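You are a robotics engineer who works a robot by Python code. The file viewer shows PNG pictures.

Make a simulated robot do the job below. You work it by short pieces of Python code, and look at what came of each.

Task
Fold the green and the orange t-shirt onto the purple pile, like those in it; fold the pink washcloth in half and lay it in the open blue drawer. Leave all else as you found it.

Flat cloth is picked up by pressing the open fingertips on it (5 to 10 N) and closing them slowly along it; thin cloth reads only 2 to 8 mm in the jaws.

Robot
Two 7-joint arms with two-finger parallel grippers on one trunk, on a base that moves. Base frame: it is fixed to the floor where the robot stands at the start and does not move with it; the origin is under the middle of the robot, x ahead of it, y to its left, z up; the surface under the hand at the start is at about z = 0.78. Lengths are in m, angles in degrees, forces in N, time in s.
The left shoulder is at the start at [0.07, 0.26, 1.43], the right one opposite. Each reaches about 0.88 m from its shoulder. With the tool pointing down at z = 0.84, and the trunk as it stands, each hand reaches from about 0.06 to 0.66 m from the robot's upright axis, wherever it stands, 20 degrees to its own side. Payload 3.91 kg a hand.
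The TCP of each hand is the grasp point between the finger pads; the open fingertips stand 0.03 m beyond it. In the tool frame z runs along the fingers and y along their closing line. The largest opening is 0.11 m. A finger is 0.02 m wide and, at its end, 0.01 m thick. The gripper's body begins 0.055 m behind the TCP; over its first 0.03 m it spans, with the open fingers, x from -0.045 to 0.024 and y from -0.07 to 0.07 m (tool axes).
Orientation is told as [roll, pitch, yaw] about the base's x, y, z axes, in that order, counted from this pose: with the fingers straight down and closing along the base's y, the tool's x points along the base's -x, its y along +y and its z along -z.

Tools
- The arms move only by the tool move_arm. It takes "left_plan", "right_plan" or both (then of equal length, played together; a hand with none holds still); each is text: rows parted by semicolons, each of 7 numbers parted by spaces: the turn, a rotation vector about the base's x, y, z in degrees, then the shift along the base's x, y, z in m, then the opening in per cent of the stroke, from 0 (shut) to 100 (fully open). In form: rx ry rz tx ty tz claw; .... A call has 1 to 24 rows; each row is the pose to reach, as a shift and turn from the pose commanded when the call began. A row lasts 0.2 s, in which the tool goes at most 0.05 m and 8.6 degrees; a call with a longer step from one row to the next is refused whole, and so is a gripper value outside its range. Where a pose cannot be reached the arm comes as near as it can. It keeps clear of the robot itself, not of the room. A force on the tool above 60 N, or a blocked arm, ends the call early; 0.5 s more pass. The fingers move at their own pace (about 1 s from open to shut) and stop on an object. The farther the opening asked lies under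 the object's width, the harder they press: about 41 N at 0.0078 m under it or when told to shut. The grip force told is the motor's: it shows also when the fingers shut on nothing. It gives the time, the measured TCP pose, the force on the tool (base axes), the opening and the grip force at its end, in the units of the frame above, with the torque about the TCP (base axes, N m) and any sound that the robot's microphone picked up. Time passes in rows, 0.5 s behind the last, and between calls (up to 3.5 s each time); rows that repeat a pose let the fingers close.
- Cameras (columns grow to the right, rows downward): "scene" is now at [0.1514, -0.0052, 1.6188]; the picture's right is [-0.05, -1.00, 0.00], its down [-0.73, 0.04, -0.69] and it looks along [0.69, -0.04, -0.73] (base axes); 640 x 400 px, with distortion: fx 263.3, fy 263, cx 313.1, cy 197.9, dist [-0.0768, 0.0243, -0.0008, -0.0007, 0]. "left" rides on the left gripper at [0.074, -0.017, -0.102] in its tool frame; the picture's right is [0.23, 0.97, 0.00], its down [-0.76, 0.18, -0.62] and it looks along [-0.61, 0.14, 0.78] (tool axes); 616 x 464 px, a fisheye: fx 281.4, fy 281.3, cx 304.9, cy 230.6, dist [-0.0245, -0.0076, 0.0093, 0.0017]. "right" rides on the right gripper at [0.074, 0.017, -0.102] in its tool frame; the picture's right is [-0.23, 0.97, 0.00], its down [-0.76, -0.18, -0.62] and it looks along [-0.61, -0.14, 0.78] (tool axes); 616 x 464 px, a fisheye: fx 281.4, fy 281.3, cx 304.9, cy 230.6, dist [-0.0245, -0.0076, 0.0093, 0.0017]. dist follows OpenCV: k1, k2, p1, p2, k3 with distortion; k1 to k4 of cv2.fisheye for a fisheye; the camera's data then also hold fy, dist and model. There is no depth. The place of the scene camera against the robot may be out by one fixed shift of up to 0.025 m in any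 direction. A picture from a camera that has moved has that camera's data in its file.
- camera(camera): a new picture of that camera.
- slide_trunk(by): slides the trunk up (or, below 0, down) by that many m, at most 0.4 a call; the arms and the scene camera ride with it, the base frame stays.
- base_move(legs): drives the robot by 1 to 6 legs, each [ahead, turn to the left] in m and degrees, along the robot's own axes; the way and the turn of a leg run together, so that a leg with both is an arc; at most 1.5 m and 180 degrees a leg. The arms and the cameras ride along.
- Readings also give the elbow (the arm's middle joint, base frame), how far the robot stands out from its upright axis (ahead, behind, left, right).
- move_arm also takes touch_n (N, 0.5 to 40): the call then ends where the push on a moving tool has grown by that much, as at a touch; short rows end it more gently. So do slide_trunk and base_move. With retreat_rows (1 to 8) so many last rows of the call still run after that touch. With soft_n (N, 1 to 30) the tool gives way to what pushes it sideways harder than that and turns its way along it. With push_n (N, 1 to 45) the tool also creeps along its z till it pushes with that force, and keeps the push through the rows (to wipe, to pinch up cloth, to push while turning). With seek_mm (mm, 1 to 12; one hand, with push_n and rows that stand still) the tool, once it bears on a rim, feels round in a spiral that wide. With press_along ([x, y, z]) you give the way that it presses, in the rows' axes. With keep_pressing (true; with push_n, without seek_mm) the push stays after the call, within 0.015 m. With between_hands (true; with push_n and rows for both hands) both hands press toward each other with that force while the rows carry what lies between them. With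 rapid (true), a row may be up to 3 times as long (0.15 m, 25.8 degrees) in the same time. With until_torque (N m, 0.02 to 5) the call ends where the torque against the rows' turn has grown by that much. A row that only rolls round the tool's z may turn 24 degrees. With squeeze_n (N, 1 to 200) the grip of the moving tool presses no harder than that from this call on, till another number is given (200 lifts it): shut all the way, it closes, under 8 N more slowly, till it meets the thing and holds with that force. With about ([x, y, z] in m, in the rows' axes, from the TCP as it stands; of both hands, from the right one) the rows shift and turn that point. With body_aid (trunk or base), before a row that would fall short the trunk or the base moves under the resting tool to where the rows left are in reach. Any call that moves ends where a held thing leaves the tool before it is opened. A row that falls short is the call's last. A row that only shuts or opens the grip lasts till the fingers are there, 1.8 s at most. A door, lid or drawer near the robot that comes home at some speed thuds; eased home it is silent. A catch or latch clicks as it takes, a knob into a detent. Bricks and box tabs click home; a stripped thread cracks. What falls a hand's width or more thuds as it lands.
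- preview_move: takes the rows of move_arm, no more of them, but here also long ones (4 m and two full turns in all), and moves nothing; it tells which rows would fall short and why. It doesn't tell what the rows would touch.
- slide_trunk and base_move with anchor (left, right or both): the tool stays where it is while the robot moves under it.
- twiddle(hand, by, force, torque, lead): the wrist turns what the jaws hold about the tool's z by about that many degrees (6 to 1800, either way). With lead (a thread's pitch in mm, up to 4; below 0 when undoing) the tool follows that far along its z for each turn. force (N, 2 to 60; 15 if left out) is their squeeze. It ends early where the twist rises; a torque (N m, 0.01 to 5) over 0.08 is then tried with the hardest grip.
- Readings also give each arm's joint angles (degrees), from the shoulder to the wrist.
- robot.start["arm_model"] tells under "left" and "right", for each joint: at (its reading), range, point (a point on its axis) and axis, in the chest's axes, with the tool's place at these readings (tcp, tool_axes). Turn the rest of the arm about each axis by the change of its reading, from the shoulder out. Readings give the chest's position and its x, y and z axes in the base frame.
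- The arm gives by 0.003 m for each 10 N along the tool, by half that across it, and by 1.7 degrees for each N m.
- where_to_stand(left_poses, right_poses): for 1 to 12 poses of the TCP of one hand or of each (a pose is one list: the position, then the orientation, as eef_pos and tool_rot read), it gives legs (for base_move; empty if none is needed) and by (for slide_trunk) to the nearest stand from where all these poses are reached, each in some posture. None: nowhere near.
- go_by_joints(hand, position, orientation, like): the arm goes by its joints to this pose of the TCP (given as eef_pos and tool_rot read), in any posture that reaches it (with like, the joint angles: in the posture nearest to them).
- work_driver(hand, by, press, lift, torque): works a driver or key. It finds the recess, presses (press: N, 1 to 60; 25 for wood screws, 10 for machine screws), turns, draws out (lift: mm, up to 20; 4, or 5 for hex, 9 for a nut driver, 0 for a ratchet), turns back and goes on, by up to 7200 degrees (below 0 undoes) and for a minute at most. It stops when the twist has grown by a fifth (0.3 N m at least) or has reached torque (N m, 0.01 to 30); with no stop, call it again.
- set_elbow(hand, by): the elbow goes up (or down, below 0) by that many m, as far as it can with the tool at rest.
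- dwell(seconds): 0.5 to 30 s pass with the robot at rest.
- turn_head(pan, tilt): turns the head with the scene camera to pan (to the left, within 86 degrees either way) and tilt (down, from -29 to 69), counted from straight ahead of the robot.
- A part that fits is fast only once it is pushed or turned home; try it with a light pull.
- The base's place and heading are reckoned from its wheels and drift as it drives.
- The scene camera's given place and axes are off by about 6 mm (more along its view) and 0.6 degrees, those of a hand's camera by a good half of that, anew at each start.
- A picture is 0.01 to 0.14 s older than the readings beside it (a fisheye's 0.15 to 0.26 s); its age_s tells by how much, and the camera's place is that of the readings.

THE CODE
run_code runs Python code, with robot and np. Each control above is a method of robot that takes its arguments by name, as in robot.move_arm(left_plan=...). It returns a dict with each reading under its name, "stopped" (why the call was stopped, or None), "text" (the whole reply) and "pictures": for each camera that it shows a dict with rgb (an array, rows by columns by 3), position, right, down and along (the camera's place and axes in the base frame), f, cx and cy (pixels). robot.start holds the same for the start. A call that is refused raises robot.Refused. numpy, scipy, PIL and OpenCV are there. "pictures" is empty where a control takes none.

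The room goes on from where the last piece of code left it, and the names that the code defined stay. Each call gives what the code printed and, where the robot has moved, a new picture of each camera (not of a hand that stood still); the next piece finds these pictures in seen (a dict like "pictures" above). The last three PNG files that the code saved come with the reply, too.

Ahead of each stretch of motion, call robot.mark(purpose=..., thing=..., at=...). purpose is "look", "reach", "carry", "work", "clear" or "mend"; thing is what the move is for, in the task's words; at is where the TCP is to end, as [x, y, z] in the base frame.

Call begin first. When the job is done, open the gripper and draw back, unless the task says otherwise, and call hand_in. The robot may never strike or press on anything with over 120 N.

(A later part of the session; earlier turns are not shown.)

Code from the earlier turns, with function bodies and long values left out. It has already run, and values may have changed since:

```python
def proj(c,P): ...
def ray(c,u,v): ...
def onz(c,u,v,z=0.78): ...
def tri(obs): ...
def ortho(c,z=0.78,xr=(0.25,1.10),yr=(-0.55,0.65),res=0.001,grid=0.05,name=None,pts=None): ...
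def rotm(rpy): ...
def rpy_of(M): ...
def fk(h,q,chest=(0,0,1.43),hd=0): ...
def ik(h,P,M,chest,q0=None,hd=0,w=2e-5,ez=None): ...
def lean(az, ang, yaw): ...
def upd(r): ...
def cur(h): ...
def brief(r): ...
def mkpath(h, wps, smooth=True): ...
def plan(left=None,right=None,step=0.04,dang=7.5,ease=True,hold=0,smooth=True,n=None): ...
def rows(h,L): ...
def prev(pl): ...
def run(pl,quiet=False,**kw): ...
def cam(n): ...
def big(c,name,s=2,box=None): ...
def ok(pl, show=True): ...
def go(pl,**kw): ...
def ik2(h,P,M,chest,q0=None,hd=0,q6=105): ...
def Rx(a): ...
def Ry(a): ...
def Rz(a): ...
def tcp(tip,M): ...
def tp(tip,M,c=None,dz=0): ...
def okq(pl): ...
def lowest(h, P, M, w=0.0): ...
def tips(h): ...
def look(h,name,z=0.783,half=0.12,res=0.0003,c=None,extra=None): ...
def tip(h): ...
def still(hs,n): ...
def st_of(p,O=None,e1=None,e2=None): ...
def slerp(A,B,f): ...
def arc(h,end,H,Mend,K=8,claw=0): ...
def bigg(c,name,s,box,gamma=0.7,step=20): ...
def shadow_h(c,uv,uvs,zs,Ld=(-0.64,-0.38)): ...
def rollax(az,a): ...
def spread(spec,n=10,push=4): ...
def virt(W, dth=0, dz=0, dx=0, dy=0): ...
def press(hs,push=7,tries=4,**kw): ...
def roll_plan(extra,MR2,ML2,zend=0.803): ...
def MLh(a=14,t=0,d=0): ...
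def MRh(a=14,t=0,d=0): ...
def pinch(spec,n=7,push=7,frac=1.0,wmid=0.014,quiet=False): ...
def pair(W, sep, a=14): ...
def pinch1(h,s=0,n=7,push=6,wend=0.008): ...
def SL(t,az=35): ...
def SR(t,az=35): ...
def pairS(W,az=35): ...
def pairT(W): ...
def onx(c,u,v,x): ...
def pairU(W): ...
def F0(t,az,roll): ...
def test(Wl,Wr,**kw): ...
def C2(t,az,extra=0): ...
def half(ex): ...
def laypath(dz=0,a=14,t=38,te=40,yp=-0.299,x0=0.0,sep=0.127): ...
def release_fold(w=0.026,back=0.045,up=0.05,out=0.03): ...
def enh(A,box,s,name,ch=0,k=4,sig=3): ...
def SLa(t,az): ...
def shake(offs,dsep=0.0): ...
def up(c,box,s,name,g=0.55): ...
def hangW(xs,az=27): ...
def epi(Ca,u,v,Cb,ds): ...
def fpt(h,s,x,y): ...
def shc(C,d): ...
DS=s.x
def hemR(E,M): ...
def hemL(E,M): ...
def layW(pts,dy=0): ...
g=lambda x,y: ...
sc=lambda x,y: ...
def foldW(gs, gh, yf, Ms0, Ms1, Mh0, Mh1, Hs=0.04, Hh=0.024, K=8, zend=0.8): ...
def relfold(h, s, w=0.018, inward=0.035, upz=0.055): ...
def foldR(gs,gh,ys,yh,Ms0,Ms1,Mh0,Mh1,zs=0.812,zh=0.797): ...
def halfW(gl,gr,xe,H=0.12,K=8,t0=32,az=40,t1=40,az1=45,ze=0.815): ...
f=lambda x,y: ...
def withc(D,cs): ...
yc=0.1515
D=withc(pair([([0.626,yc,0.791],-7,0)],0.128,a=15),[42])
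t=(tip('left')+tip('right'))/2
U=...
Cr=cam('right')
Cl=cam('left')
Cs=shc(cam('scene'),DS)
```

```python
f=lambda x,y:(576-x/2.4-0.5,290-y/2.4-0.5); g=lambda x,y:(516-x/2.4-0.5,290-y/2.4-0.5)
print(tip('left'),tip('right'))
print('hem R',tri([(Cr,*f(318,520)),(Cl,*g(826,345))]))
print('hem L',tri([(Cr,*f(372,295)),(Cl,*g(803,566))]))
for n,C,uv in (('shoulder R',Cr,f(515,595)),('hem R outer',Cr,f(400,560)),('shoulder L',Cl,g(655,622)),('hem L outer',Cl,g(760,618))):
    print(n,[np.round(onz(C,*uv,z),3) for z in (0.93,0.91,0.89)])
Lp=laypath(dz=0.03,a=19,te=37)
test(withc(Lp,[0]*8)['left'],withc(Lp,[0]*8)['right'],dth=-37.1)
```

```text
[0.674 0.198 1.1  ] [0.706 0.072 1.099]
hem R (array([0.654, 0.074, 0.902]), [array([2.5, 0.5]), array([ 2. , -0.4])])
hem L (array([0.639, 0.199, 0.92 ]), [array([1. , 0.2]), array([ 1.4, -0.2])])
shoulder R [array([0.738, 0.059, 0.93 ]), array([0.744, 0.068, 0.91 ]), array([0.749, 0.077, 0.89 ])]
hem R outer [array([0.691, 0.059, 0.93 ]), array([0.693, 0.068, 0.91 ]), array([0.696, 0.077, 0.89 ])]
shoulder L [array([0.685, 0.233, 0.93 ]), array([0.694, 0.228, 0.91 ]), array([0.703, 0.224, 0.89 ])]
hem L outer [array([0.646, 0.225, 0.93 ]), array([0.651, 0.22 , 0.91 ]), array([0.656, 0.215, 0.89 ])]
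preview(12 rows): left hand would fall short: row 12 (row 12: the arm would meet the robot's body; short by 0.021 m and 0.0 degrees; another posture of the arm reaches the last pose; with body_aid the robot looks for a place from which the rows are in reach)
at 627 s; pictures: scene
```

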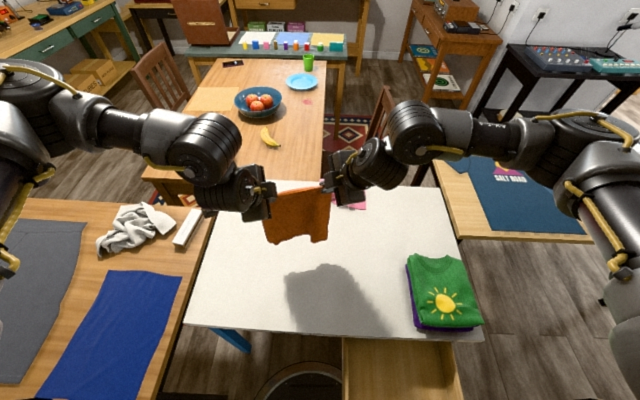

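```python
ortho(Cs,z=0.835,xr=(0.38,0.72),yr=(-0.46,-0.14),res=0.0004,grid=0.02,name='o.png')
def tl(dth,dz,**k):
    Lp=withc(laypath(**k),[0]*8); print(dth,dz,k,end=' '); return test(Lp['left'],Lp['right'],dth=dth,dz=dz)
for dth in (-37,-41):
    for dz in (0,-0.025):
        for a,te in ((19,37),(19,31),(24,34)):
            Lp=withc(laypath(dz=0.028,a=a,te=te,t=min(38,te+3)),[0]*8); print(dth,dz,a,te,end=' '); test(Lp['left'],Lp['right'],dth=dth,dz=dz)
```

```text
-37 0 19 37 preview(12 rows): left hand would fall short: row 12 (row 12: the arm would meet the robot's body; short by 0.021 m and 0.0 degrees; another posture of the arm reaches the last pose; with body_aid the robot looks for a place from which the rows are in reach)
-37 0 19 31 preview(12 rows): every row is in reach
-37 0 24 34 preview(12 rows): every row is in reach
-37 -0.025 19 37 preview(12 rows): every row is in reach
-37 -0.025 19 31 preview(12 rows): every row is in reach
-37 -0.025 24 34 preview(12 rows): every row is in reach
-41 0 19 37 preview(12 rows): every row is in reach
-41 0 19 31 preview(12 rows): every row is in reach
-41 0 24 34 preview(13 rows): every row is in reach
-41 -0.025 19 37 preview(12 rows): every row is in reach
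-41 -0.025 19 31 preview(12 rows): every row is in reach
-41 -0.025 24 34 preview(13 rows): every row is in reach
at 627 s; pictures: scene, o.png
```

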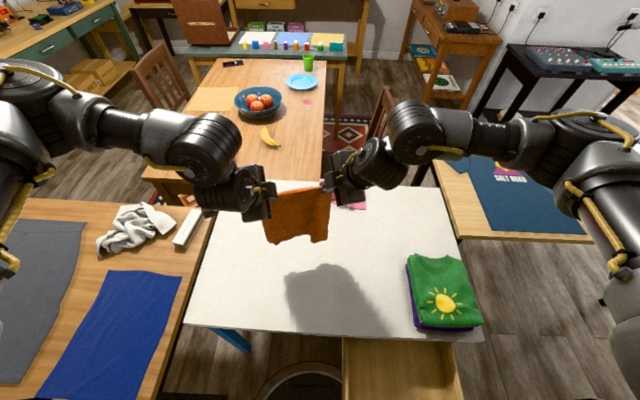

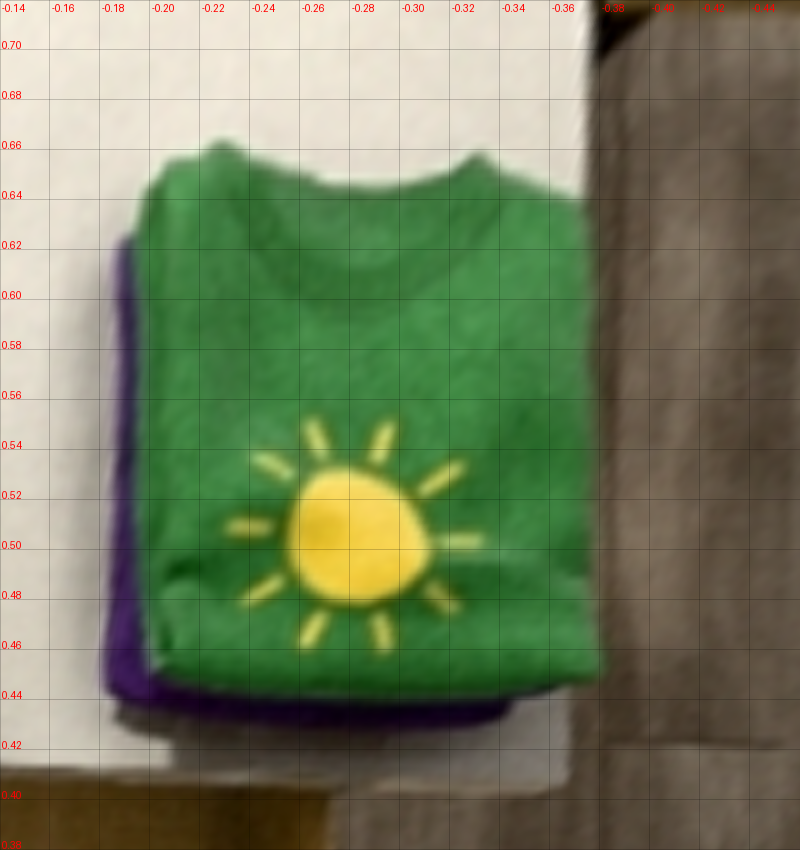

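```python
r=upd(robot.base_move(legs=[[0,-37.5]])); brief(r)
Cr=cam('right');Cl=cam('left');Cs=shc(cam('scene'),DS)
ortho(Cs,z=0.835,xr=(0.38,0.72),yr=(-0.46,-0.14),res=0.0005,grid=0.02,name='a.png')
ortho(Cr,z=0.835,xr=(0.38,0.72),yr=(-0.46,-0.14),res=0.0005,grid=0.02,name='b.png')
ortho(Cl,z=0.835,xr=(0.38,0.72),yr=(-0.46,-0.14),res=0.0005,grid=0.02,name='c.png')
print(tip('left'),tip('right'))
```

```text
t 629.6 stopped: None
  left [0.6197, -0.1421, 1.1233] [34.3, -15.1, -124.5] F [0.0, 0.0, -0.3] w 0.0062 gf 21.6 q [93.0, 22.4, -105.1, 123.5, -70.2, -42.0, 104.6] el [0.713, 0.125, 1.408]
  right [0.5585, -0.2777, 1.1235] [-34.3, -14.7, 75.5] F [-0.3, 0.3, -0.8] w 0.0073 gf 15.4 q [82.8, 24.1, -90.9, 109.7, -57.6, -30.5, 57.1] el [0.248, -0.48, 1.351]
  chest [0.1427, 0.0852, 1.3966] base [0.1433, 0.0847, -37.1]
[ 0.63  -0.157  1.099] [ 0.576 -0.276  1.1  ]
at 630 s; pictures: scene, right, left, a.png, b.png, c.png
```

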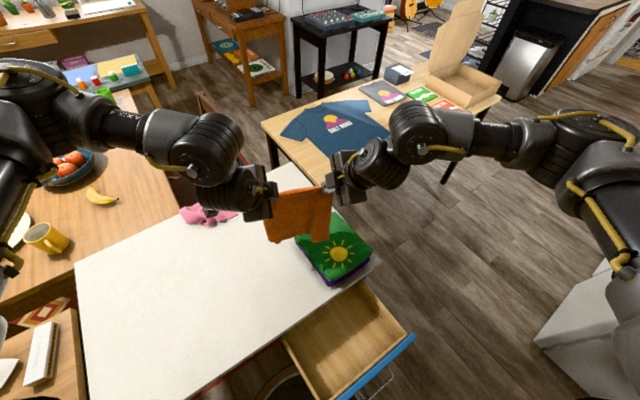

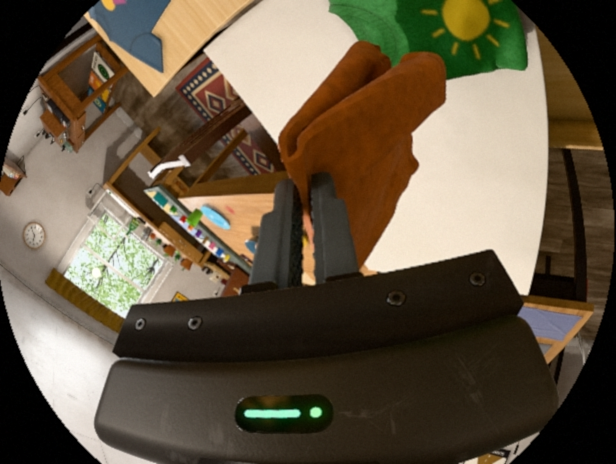

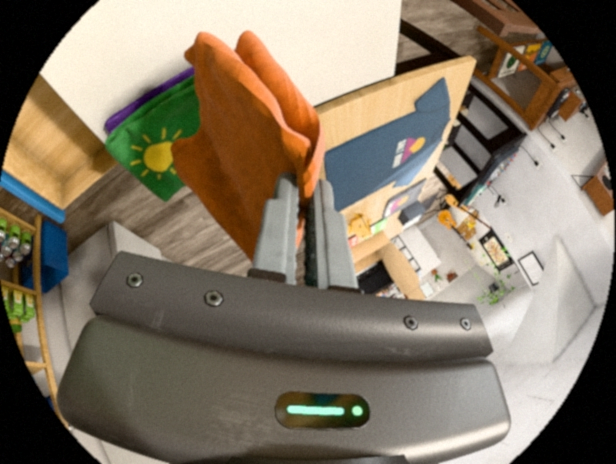

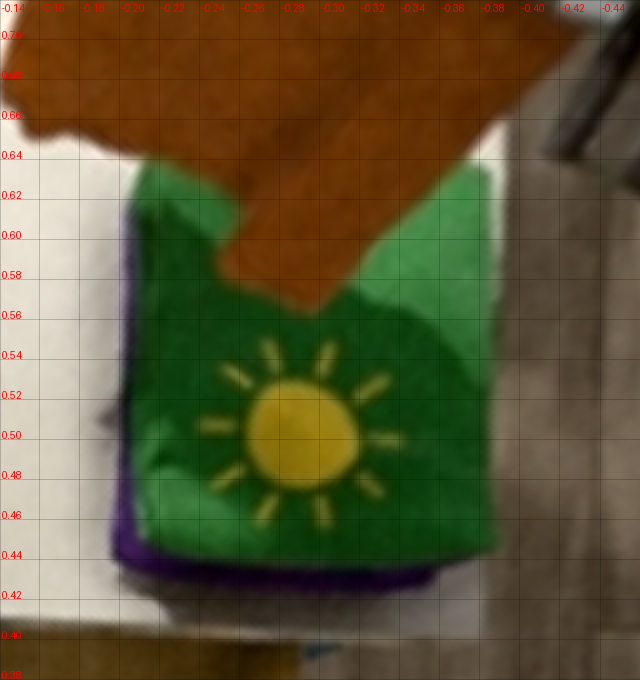

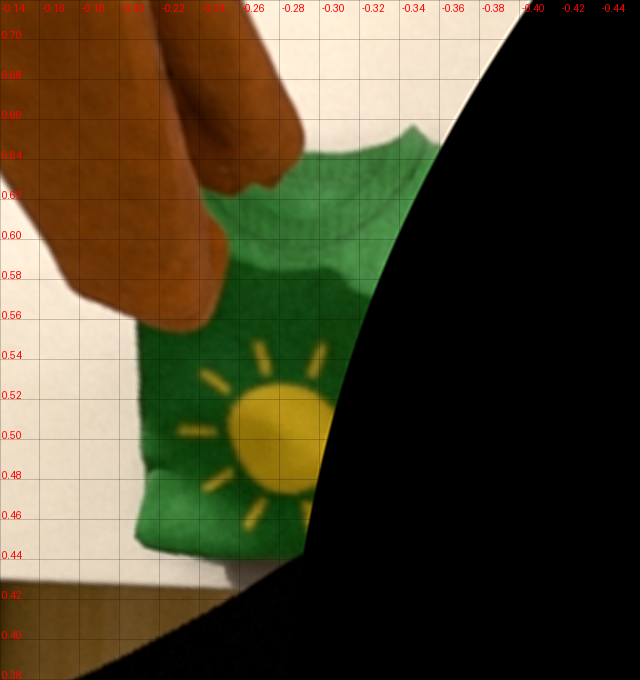

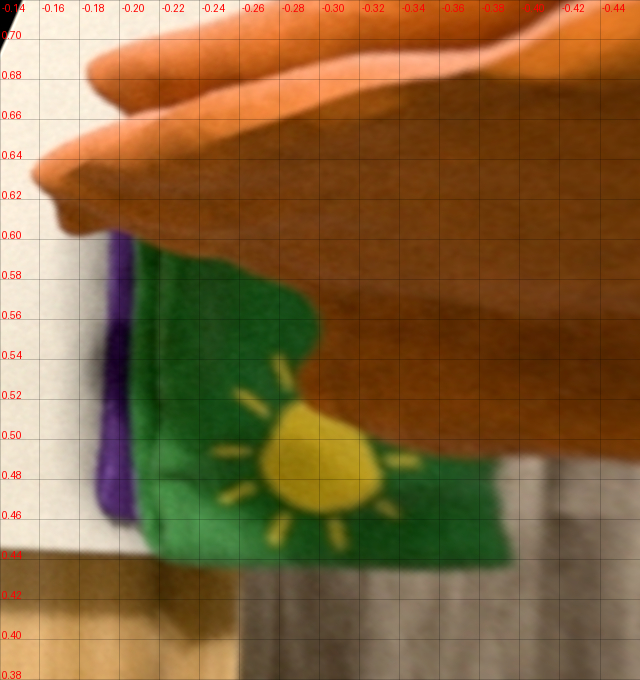

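```python
yp=-0.296
WA=[([0.66,-0.265,1.095],35,-10),([0.70,yp-0.002,1.07],37,-1),([0.696,yp-0.002,1.042],37,-1),([0.66,yp-0.001,1.026],37,-1),([0.60,yp,0.998],37,-1)]
WB=[([0.543,yp,0.96],36,-1),([0.495,yp,0.912],35,-1),([0.468,yp,0.878],34,-1),([0.462,yp,0.866],34,-1)]
A_=withc(pair(WA,0.130,a=21),[0]*5);B_=withc(pair(WB,0.130,a=21),[0]*4)
if test(A_['left']+B_['left'],A_['right']+B_['right']):
    r=go(plan(left=A_['left'],right=A_['right'],step=0.022))
    Cr=cam('right');Cl=cam('left');Cs=shc(cam('scene'),DS)
    up(Cr,(100,0,576,290),2.4,'r_up.png',g=0.6)
    up(Cl,(40,0,516,290),2.4,'l_up.png',g=0.6)
```

```text
preview(13 rows): every row is in reach
t 634.1 stopped: None
  left [0.5841, -0.2209, 1.0207] [39.0, -16.5, -104.1] F [0.2, -0.3, -0.2] w 0.006 gf 21.1 q [86.0, -6.2, -120.8, 96.6, -75.6, -47.1, 138.4] el [0.61, -0.028, 1.355]
  right [0.5812, -0.3721, 1.0206] [-38.9, -16.8, 102.1] F [-0.5, 0.1, -0.9] w 0.0073 gf 15.8 q [72.0, 29.5, -93.7, 79.2, -35.7, 3.4, 1.8] el [0.205, -0.49, 1.289]
  > left joints allow a turn about the tool's z of: [320.0, -40.0]
  > right joints allow a turn about the tool's z of: [200.0, -200.0]
  chest [0.1424, 0.0843, 1.397] base [0.1433, 0.0847, -37.1]
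at 634 s; pictures: scene, right, left, r_up.png, l_up.png
```

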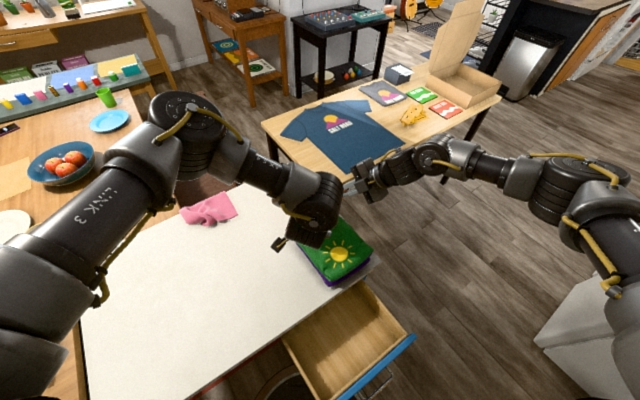

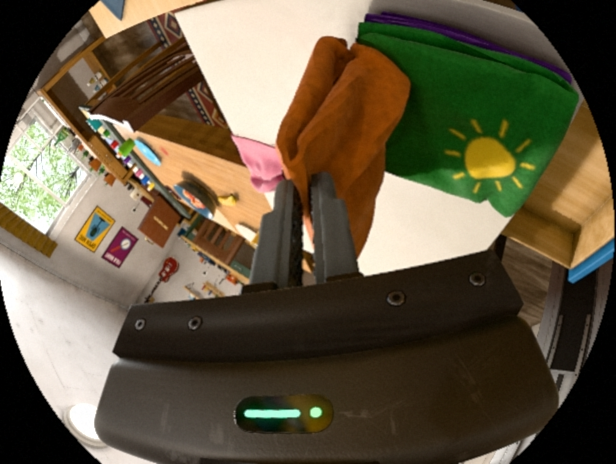

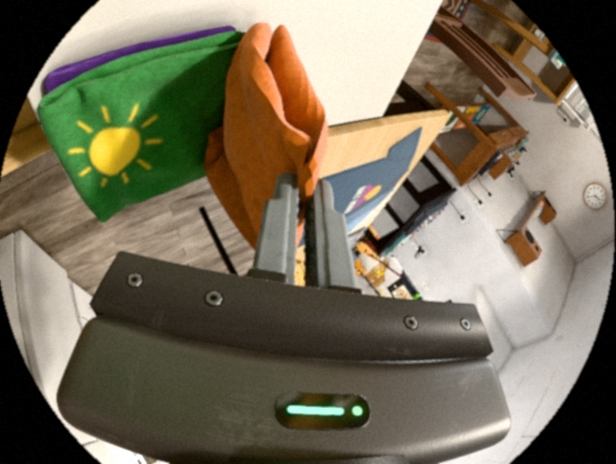

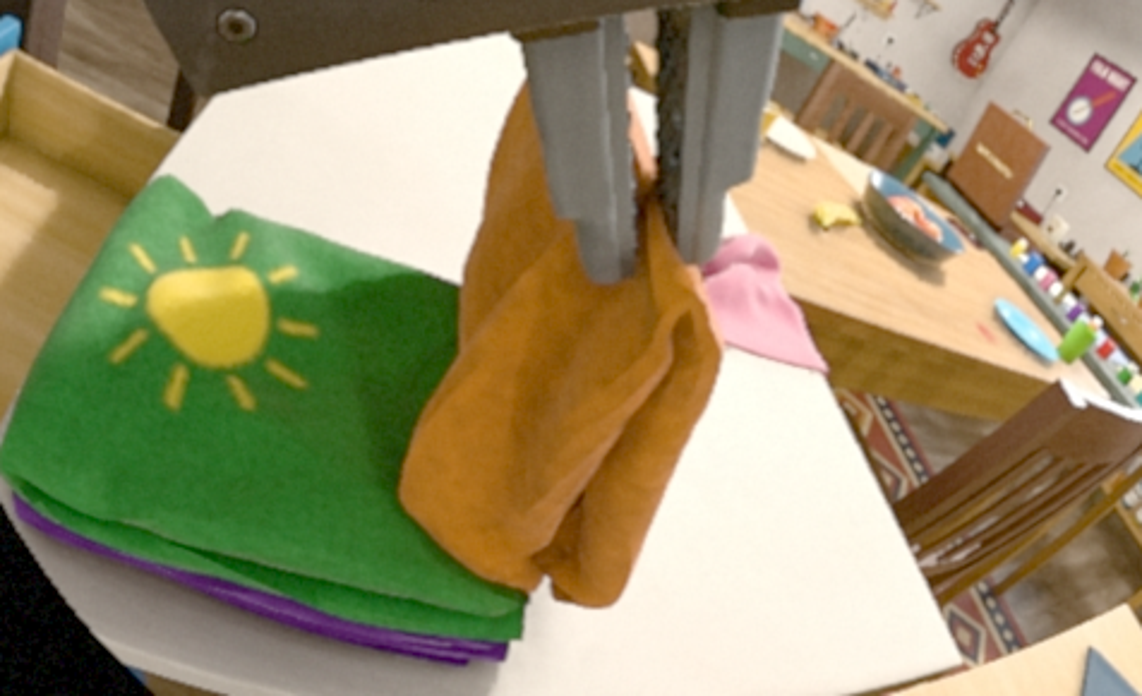

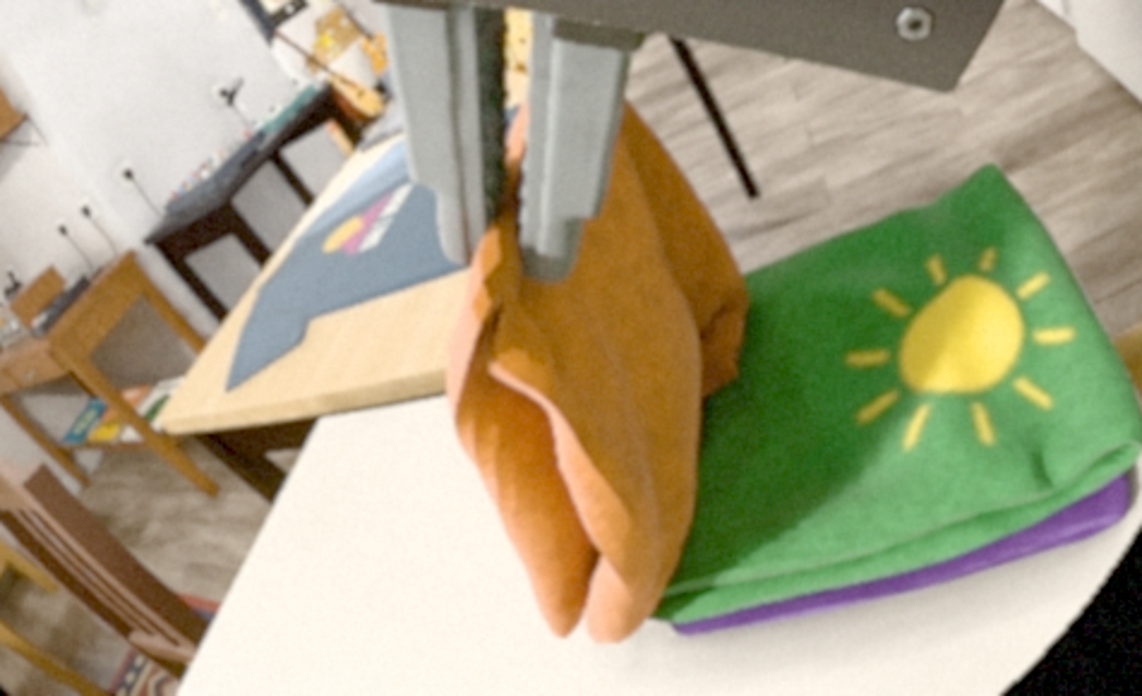

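```python
B1=withc(pair(WB[:2]+[([0.474,yp,0.888],34,-1)],0.130,a=21),[0]*3)
r=go(plan(left=B1['left'],right=B1['right'],step=0.02))
Cr=cam('right');Cl=cam('left');Cs=shc(cam('scene'),DS)
up(Cr,(40,0,516,290),2.4,'r_up.png',g=0.6)
up(Cl,(100,0,576,290),2.4,'l_up.png',g=0.6)
ortho(Cs,z=0.86,xr=(0.38,0.72),yr=(-0.46,-0.14),res=0.0004,grid=0.02,name='a.png')
```

```text
t 637.1 stopped: None
  left [0.4593, -0.2195, 0.911] [36.2, -17.3, -103.3] F [0.1, -0.2, 0.2] w 0.0062 gf 21.6 q [66.3, -18.1, -123.1, 82.6, -78.8, -56.7, 142.9] el [0.52, -0.054, 1.24]
  right [0.4567, -0.3713, 0.9108] [-36.1, -17.1, 101.1] F [-0.3, 0.4, -0.5] w 0.0073 gf 15.4 q [59.5, 40.5, -98.5, 88.0, -25.3, -1.2, -6.3] el [0.116, -0.501, 1.237]
  > left joints allow a turn about the tool's z of: [320.0, -40.0]
  > right joints allow a turn about the tool's z of: [200.0, -180.0]
  chest [0.1419, 0.0842, 1.3966] base [0.1433, 0.0847, -37.1]
at 637 s; pictures: scene, right, left, r_up.png, l_up.png, a.png
```

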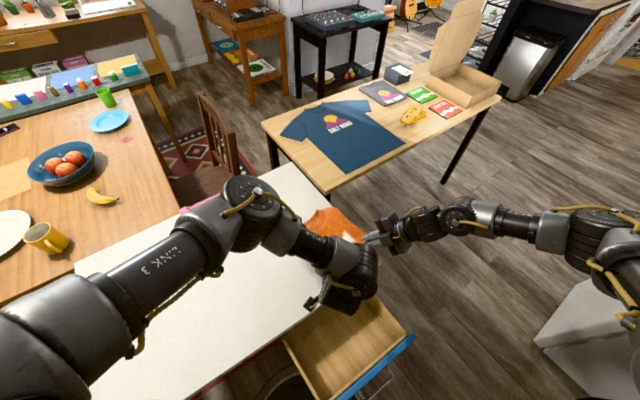

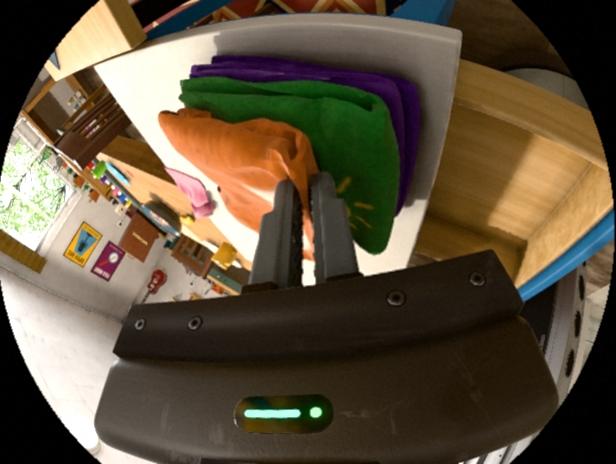

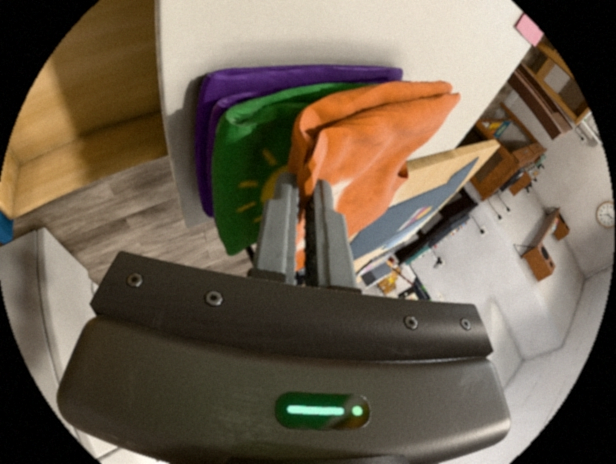

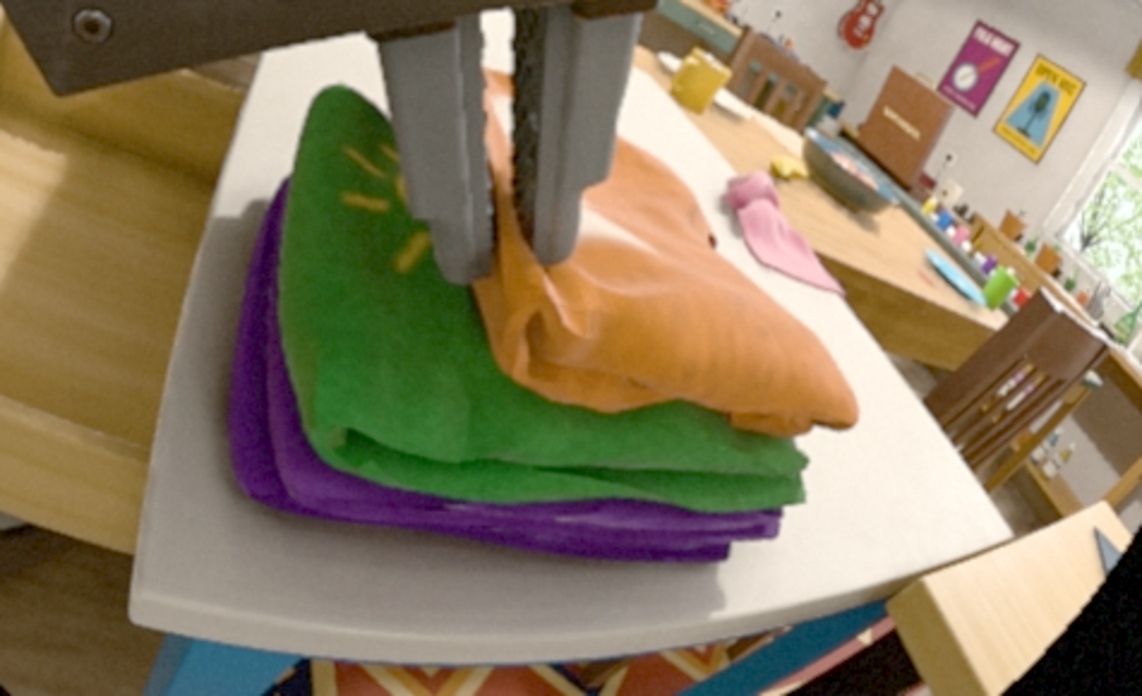

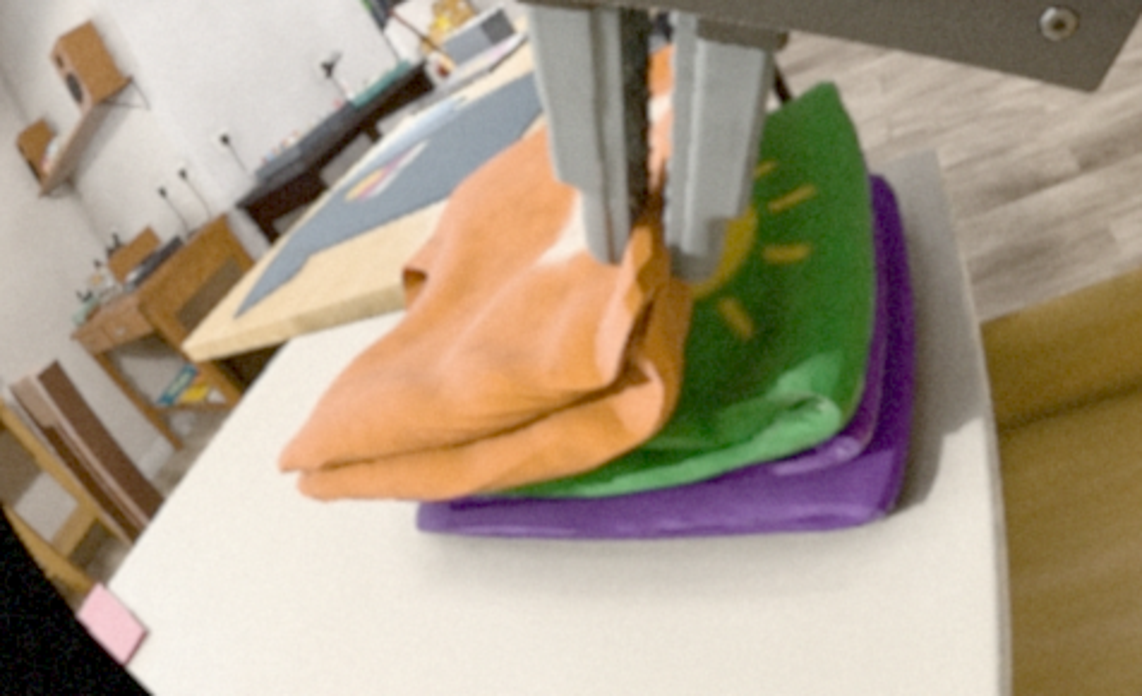

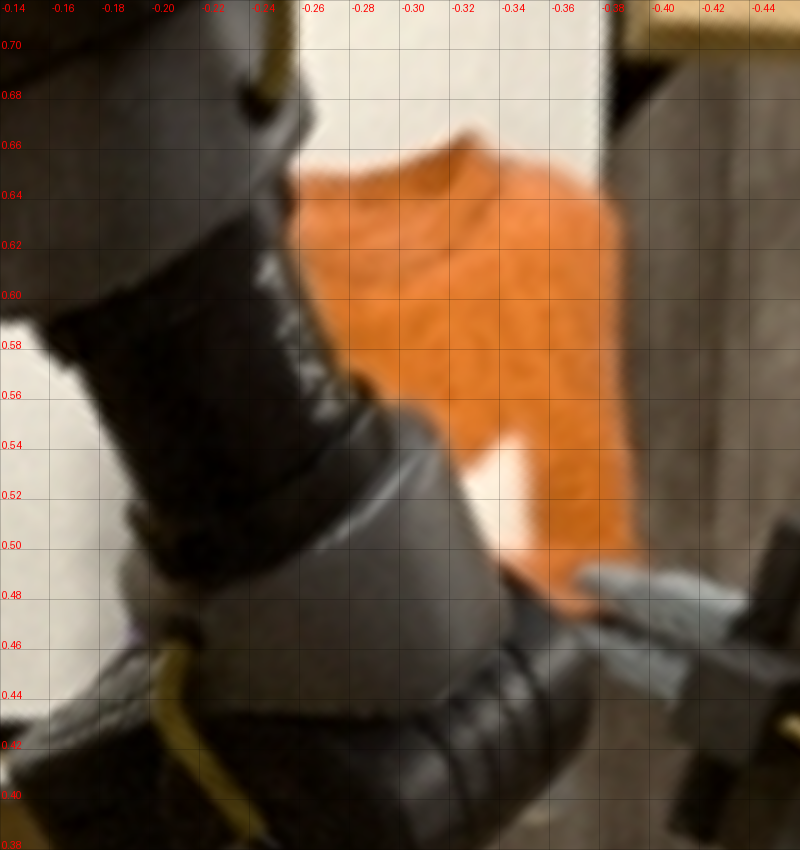

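```python
B2=withc(pair([([0.462,yp-0.001,0.874],34,-1),([0.455,yp-0.002,0.865],34,-1)],0.131,a=21),[0]*2)
r=go(plan(left=B2['left'],right=B2['right'],step=0.012))
Cr=cam('right');Cl=cam('left')
up(Cr,(40,0,516,290),2.4,'r_up.png',g=0.6)
up(Cl,(100,0,576,290),2.4,'l_up.png',g=0.6)
ok(release_fold())
```

```text
t 638.8 stopped: None
  left [0.441, -0.222, 0.8883] [35.6, -17.5, -102.8] F [0.4, -0.1, -0.2] w 0.0062 gf 21.5 q [60.6, -17.8, -120.0, 77.7, -76.4, -61.3, 136.1] el [0.508, -0.043, 1.21]
  right [0.4383, -0.3744, 0.8882] [-35.8, -17.5, 100.9] F [-0.1, 0.3, -0.5] w 0.0073 gf 15.4 q [57.0, 41.3, -99.1, 86.4, -23.2, 0.2, -8.6] el [0.105, -0.499, 1.226]
  > left joints allow a turn about the tool's z of: [30.0, -210.0]
  > right joints allow a turn about the tool's z of: [200.0, -180.0]
  chest [0.1416, 0.0839, 1.3962] base [0.1433, 0.0847, -37.1]
preview(8 rows): every row is in reach
at 640 s; pictures: scene, right, left, r_up.png, l_up.png
```

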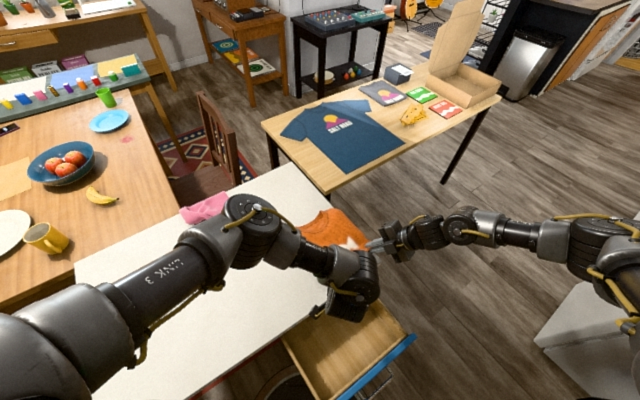

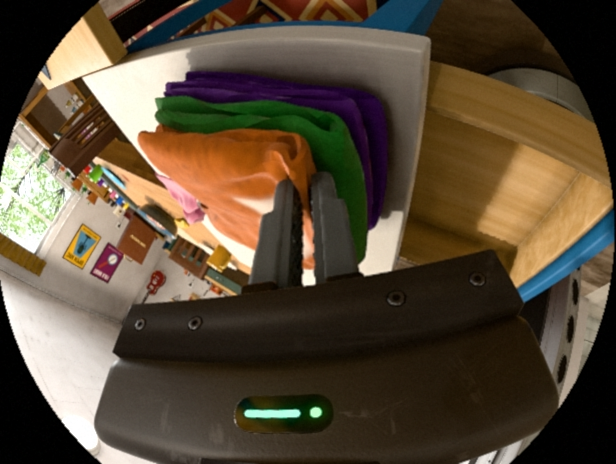

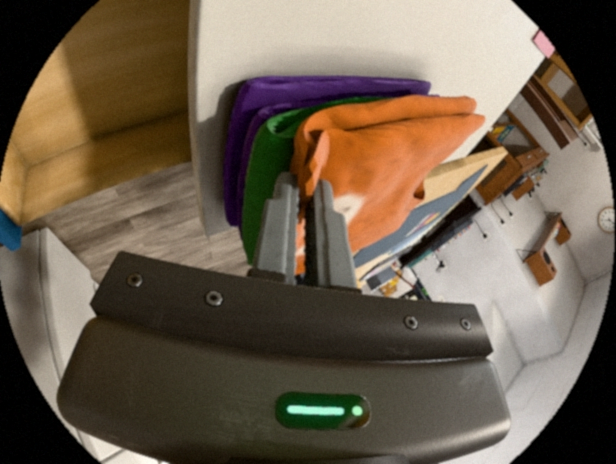

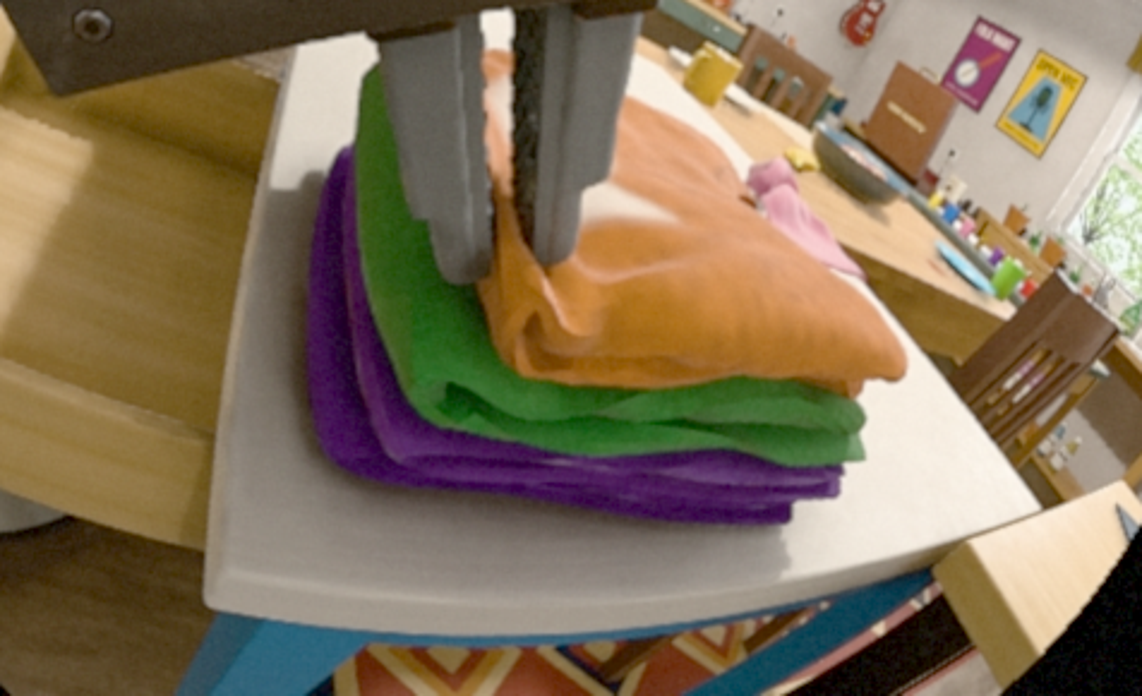

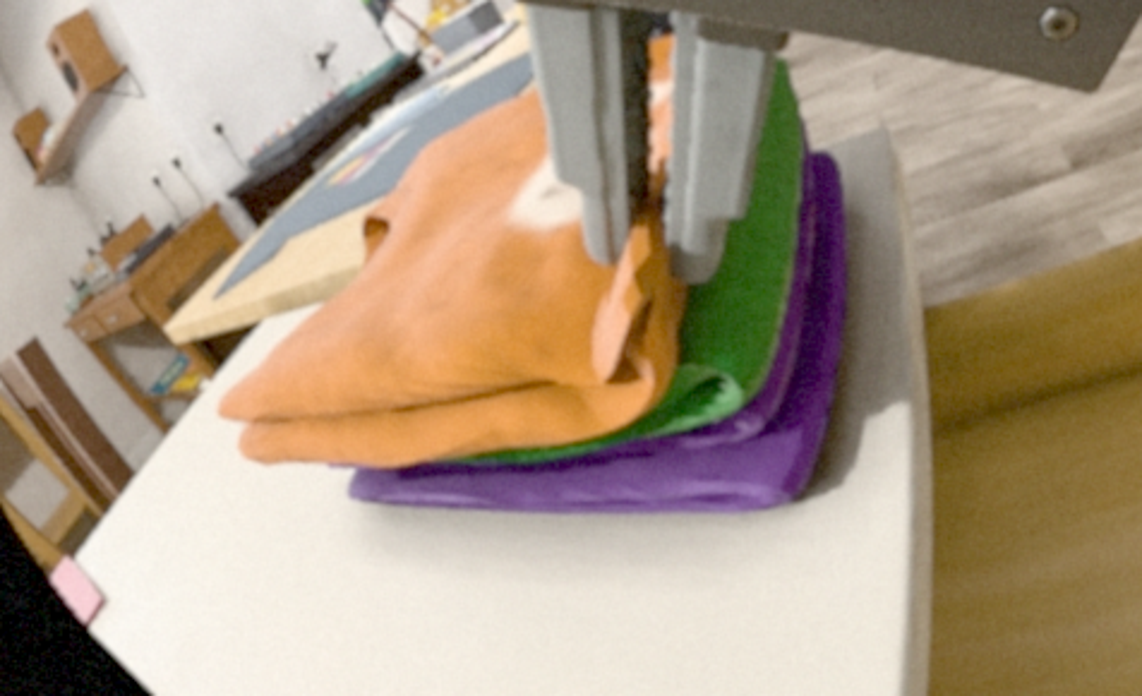

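```python
g=lambda x,y:(576-x/2.4-0.5,290-y/2.4-0.5); f=lambda x,y:(516-x/2.4-0.5,290-y/2.4-0.5)
Cs=shc(cam('scene'),DS)
print(Cl['position'],Cr['position'])
for n,C,uv,zs in (('or far-left top',Cl,g(220,410),(0.865,0.855,0.845)),('or far-left low',Cl,g(245,455),(0.85,0.84,0.83)),('or mid-left low',Cl,g(420,462),(0.85,0.84,0.83)),('purple far-left',Cl,g(352,497),(0.783,)),('purple near-left',Cl,g(790,500),(0.783,)),('or far-right',Cr,f(903,372),(0.865,0.855,0.845)),('or mid-right',Cr,f(650,388),(0.85,0.84)),('green far-right',Cr,f(864,458),(0.82,0.81)),('purple far-right',Cr,f(790,520),(0.783,))):
    print(n,[np.round(onz(C,*uv,z),3) for z in zs])
ortho(Cs,z=0.86,xr=(0.38,0.72),yr=(-0.46,-0.14),res=0.0004,grid=0.02,name='a.png')
```

```text
[ 0.39  -0.116  0.936] [ 0.384 -0.479  0.934]
or far-left top [array([ 0.625, -0.2  ,  0.865]), array([ 0.658, -0.212,  0.855]), array([ 0.691, -0.224,  0.845])]
or far-left low [array([ 0.618, -0.192,  0.85 ]), array([ 0.644, -0.201,  0.84 ]), array([ 0.671, -0.209,  0.83 ])]
or mid-left low [array([ 0.518, -0.189,  0.85 ]), array([ 0.533, -0.197,  0.84 ]), array([ 0.548, -0.206,  0.83 ])]
purple far-left [array([ 0.654, -0.225,  0.783])]
purple near-left [array([ 0.452, -0.215,  0.783])]
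or far-right [array([ 0.618, -0.383,  0.865]), array([ 0.651, -0.37 ,  0.855]), array([ 0.685, -0.356,  0.845])]
or mid-right [array([ 0.496, -0.388,  0.85 ]), array([ 0.51 , -0.377,  0.84 ])]
green far-right [array([ 0.647, -0.387,  0.82 ]), array([ 0.67 , -0.379,  0.81 ])]
purple far-right [array([ 0.632, -0.391,  0.783])]
at 643 s; pictures: a.png
```

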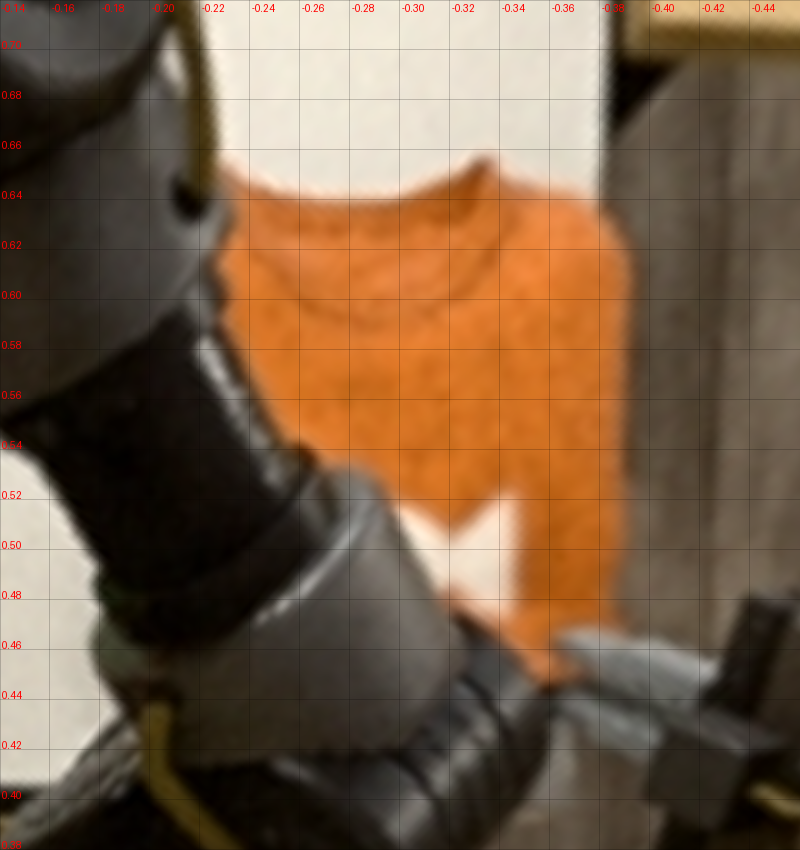

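```python
P=release_fold()
robot.mark(purpose='clear',thing='folded orange t-shirt',at=list(P['right'][-1][0]))
r=go(P)
Cr=cam('right');Cl=cam('left');Cs=shc(cam('scene'),DS)
up(Cr,(40,0,516,290),2.4,'r_up.png',g=0.6)
up(Cl,(100,0,576,290),2.4,'l_up.png',g=0.6)
```

```text
t 647.2 stopped: None
  left [0.4255, -0.1747, 0.9787] [35.3, -17.3, -102.6] F [-0.2, 0.5, -0.3] w 0.0263 gf 0.1 q [31.4, 5.0, -80.1, 110.0, -24.4, -106.3, 43.4] el [0.517, 0.13, 1.075]
  right [0.4224, -0.4202, 0.9787] [-35.8, -17.5, 100.9] F [-0.3, -0.2, -0.5] w 0.0263 gf 0.1 q [67.0, 50.3, -98.0, 95.6, -31.2, 3.4, -3.8] el [0.071, -0.528, 1.289]
  > left joints allow a turn about the tool's z of: [20.0, -150.0]
  > right joints allow a turn about the tool's z of: [190.0, -180.0]
  chest [0.1414, 0.0843, 1.3965] base [0.1433, 0.0847, -37.1]
at 647 s; pictures: scene, right, left, r_up.png, l_up.png
```

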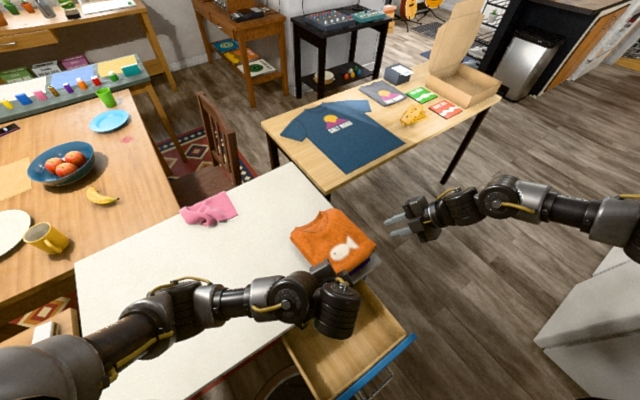

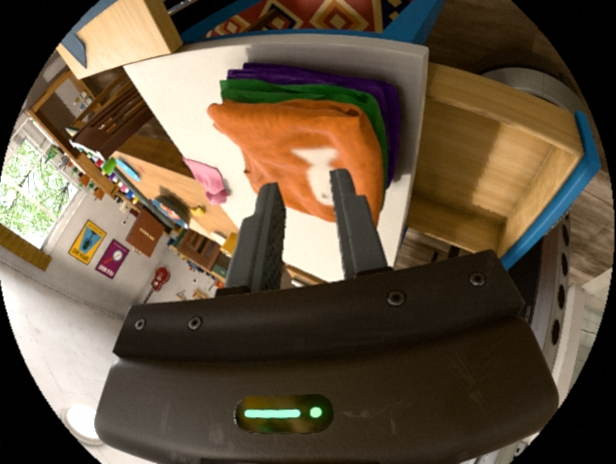

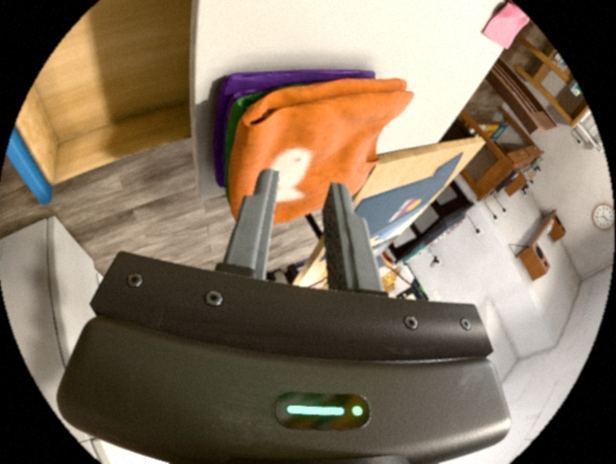

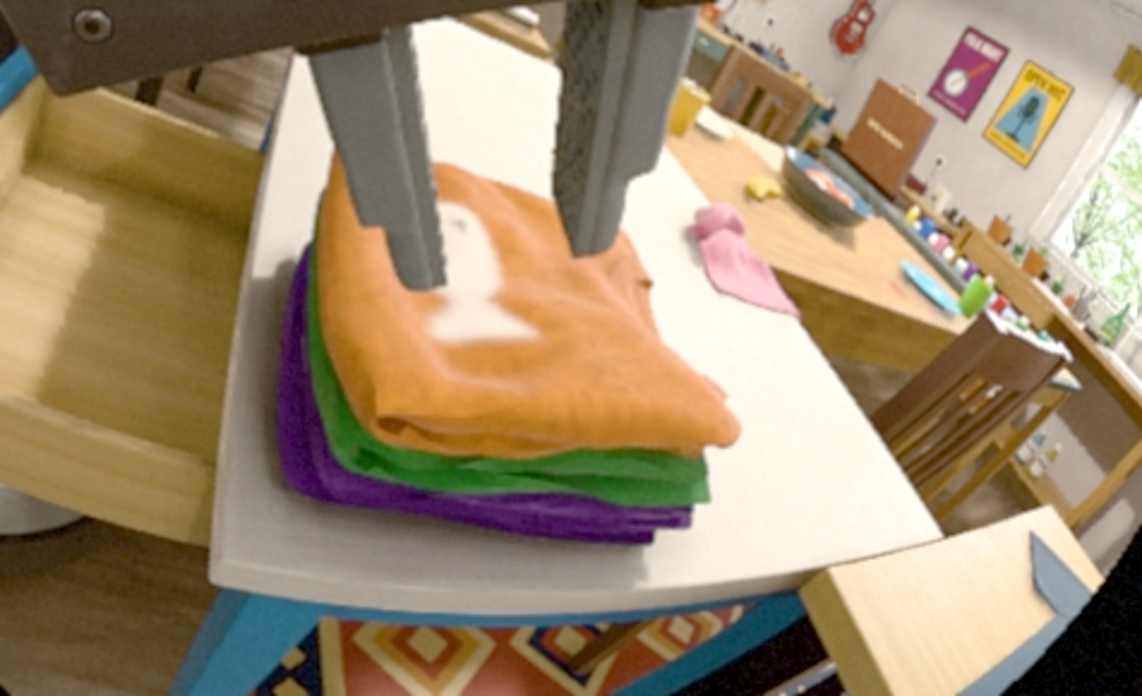

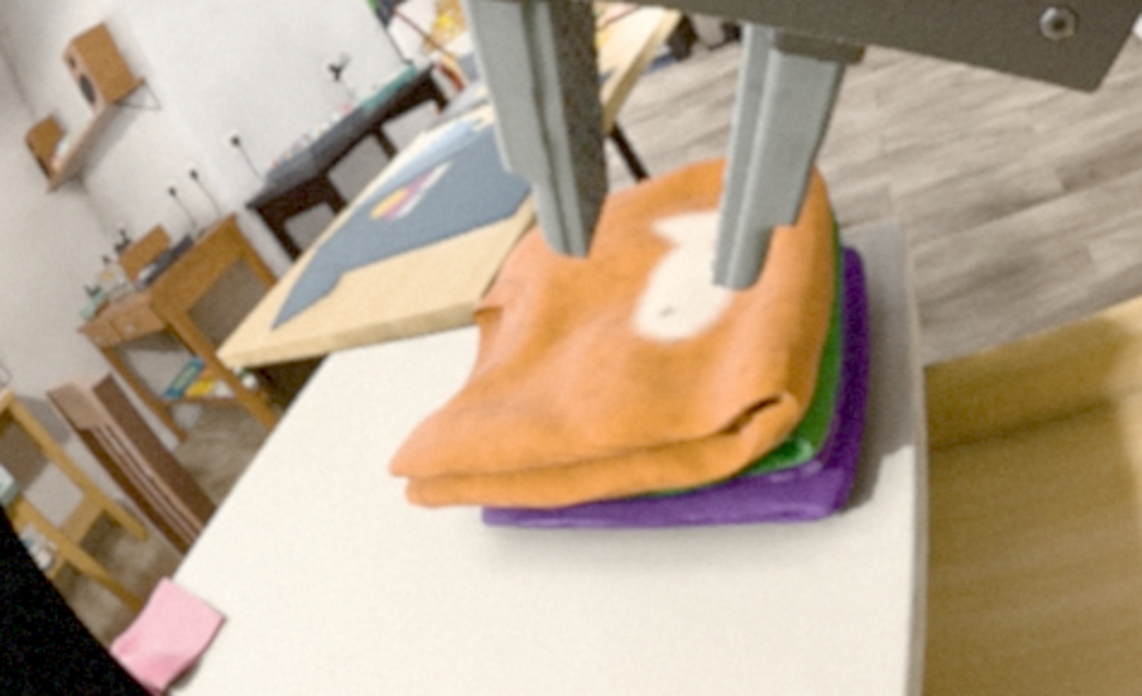

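```python
robot.mark(purpose='reach',thing='pink washcloth',at=[0.91,-0.10,0.82])
r=upd(robot.base_move(legs=[[0,43]])); brief(r)
Cr=cam('right');Cl=cam('left');Cs=shc(cam('scene'),DS)
print(tip('left'),tip('right'))
ortho(Cs,z=0.785,xr=(0.80,1.08),yr=(-0.18,0.16),res=0.0003,grid=0.02,name='a.png')
ortho(Cs,z=0.87,xr=(0.38,0.72),yr=(-0.46,-0.14),res=0.0005,grid=0.02,name='b.png')
```

```text
t 649.7 stopped: None
  left [0.5264, 0.091, 0.9793] [35.4, -17.3, -59.1] F [-0.3, 0.3, -0.4] w 0.0263 gf 0.1 q [31.5, 4.9, -80.1, 110.0, -24.4, -106.3, 43.3] el [0.383, 0.375, 1.076]
  right [0.6923, -0.0892, 0.9787] [-35.5, -17.2, 144.8] F [-0.2, -0.8, -0.6] w 0.0263 gf 0.0 q [67.2, 50.2, -98.1, 95.6, -31.7, 3.4, -4.1] el [0.513, -0.408, 1.29]
  chest [0.1417, 0.0831, 1.3965] base [0.1446, 0.0825, 6.5]
[0.545 0.094 0.956] [ 0.696 -0.071  0.955]
at 650 s; pictures: scene, right, left, a.png, b.png
```

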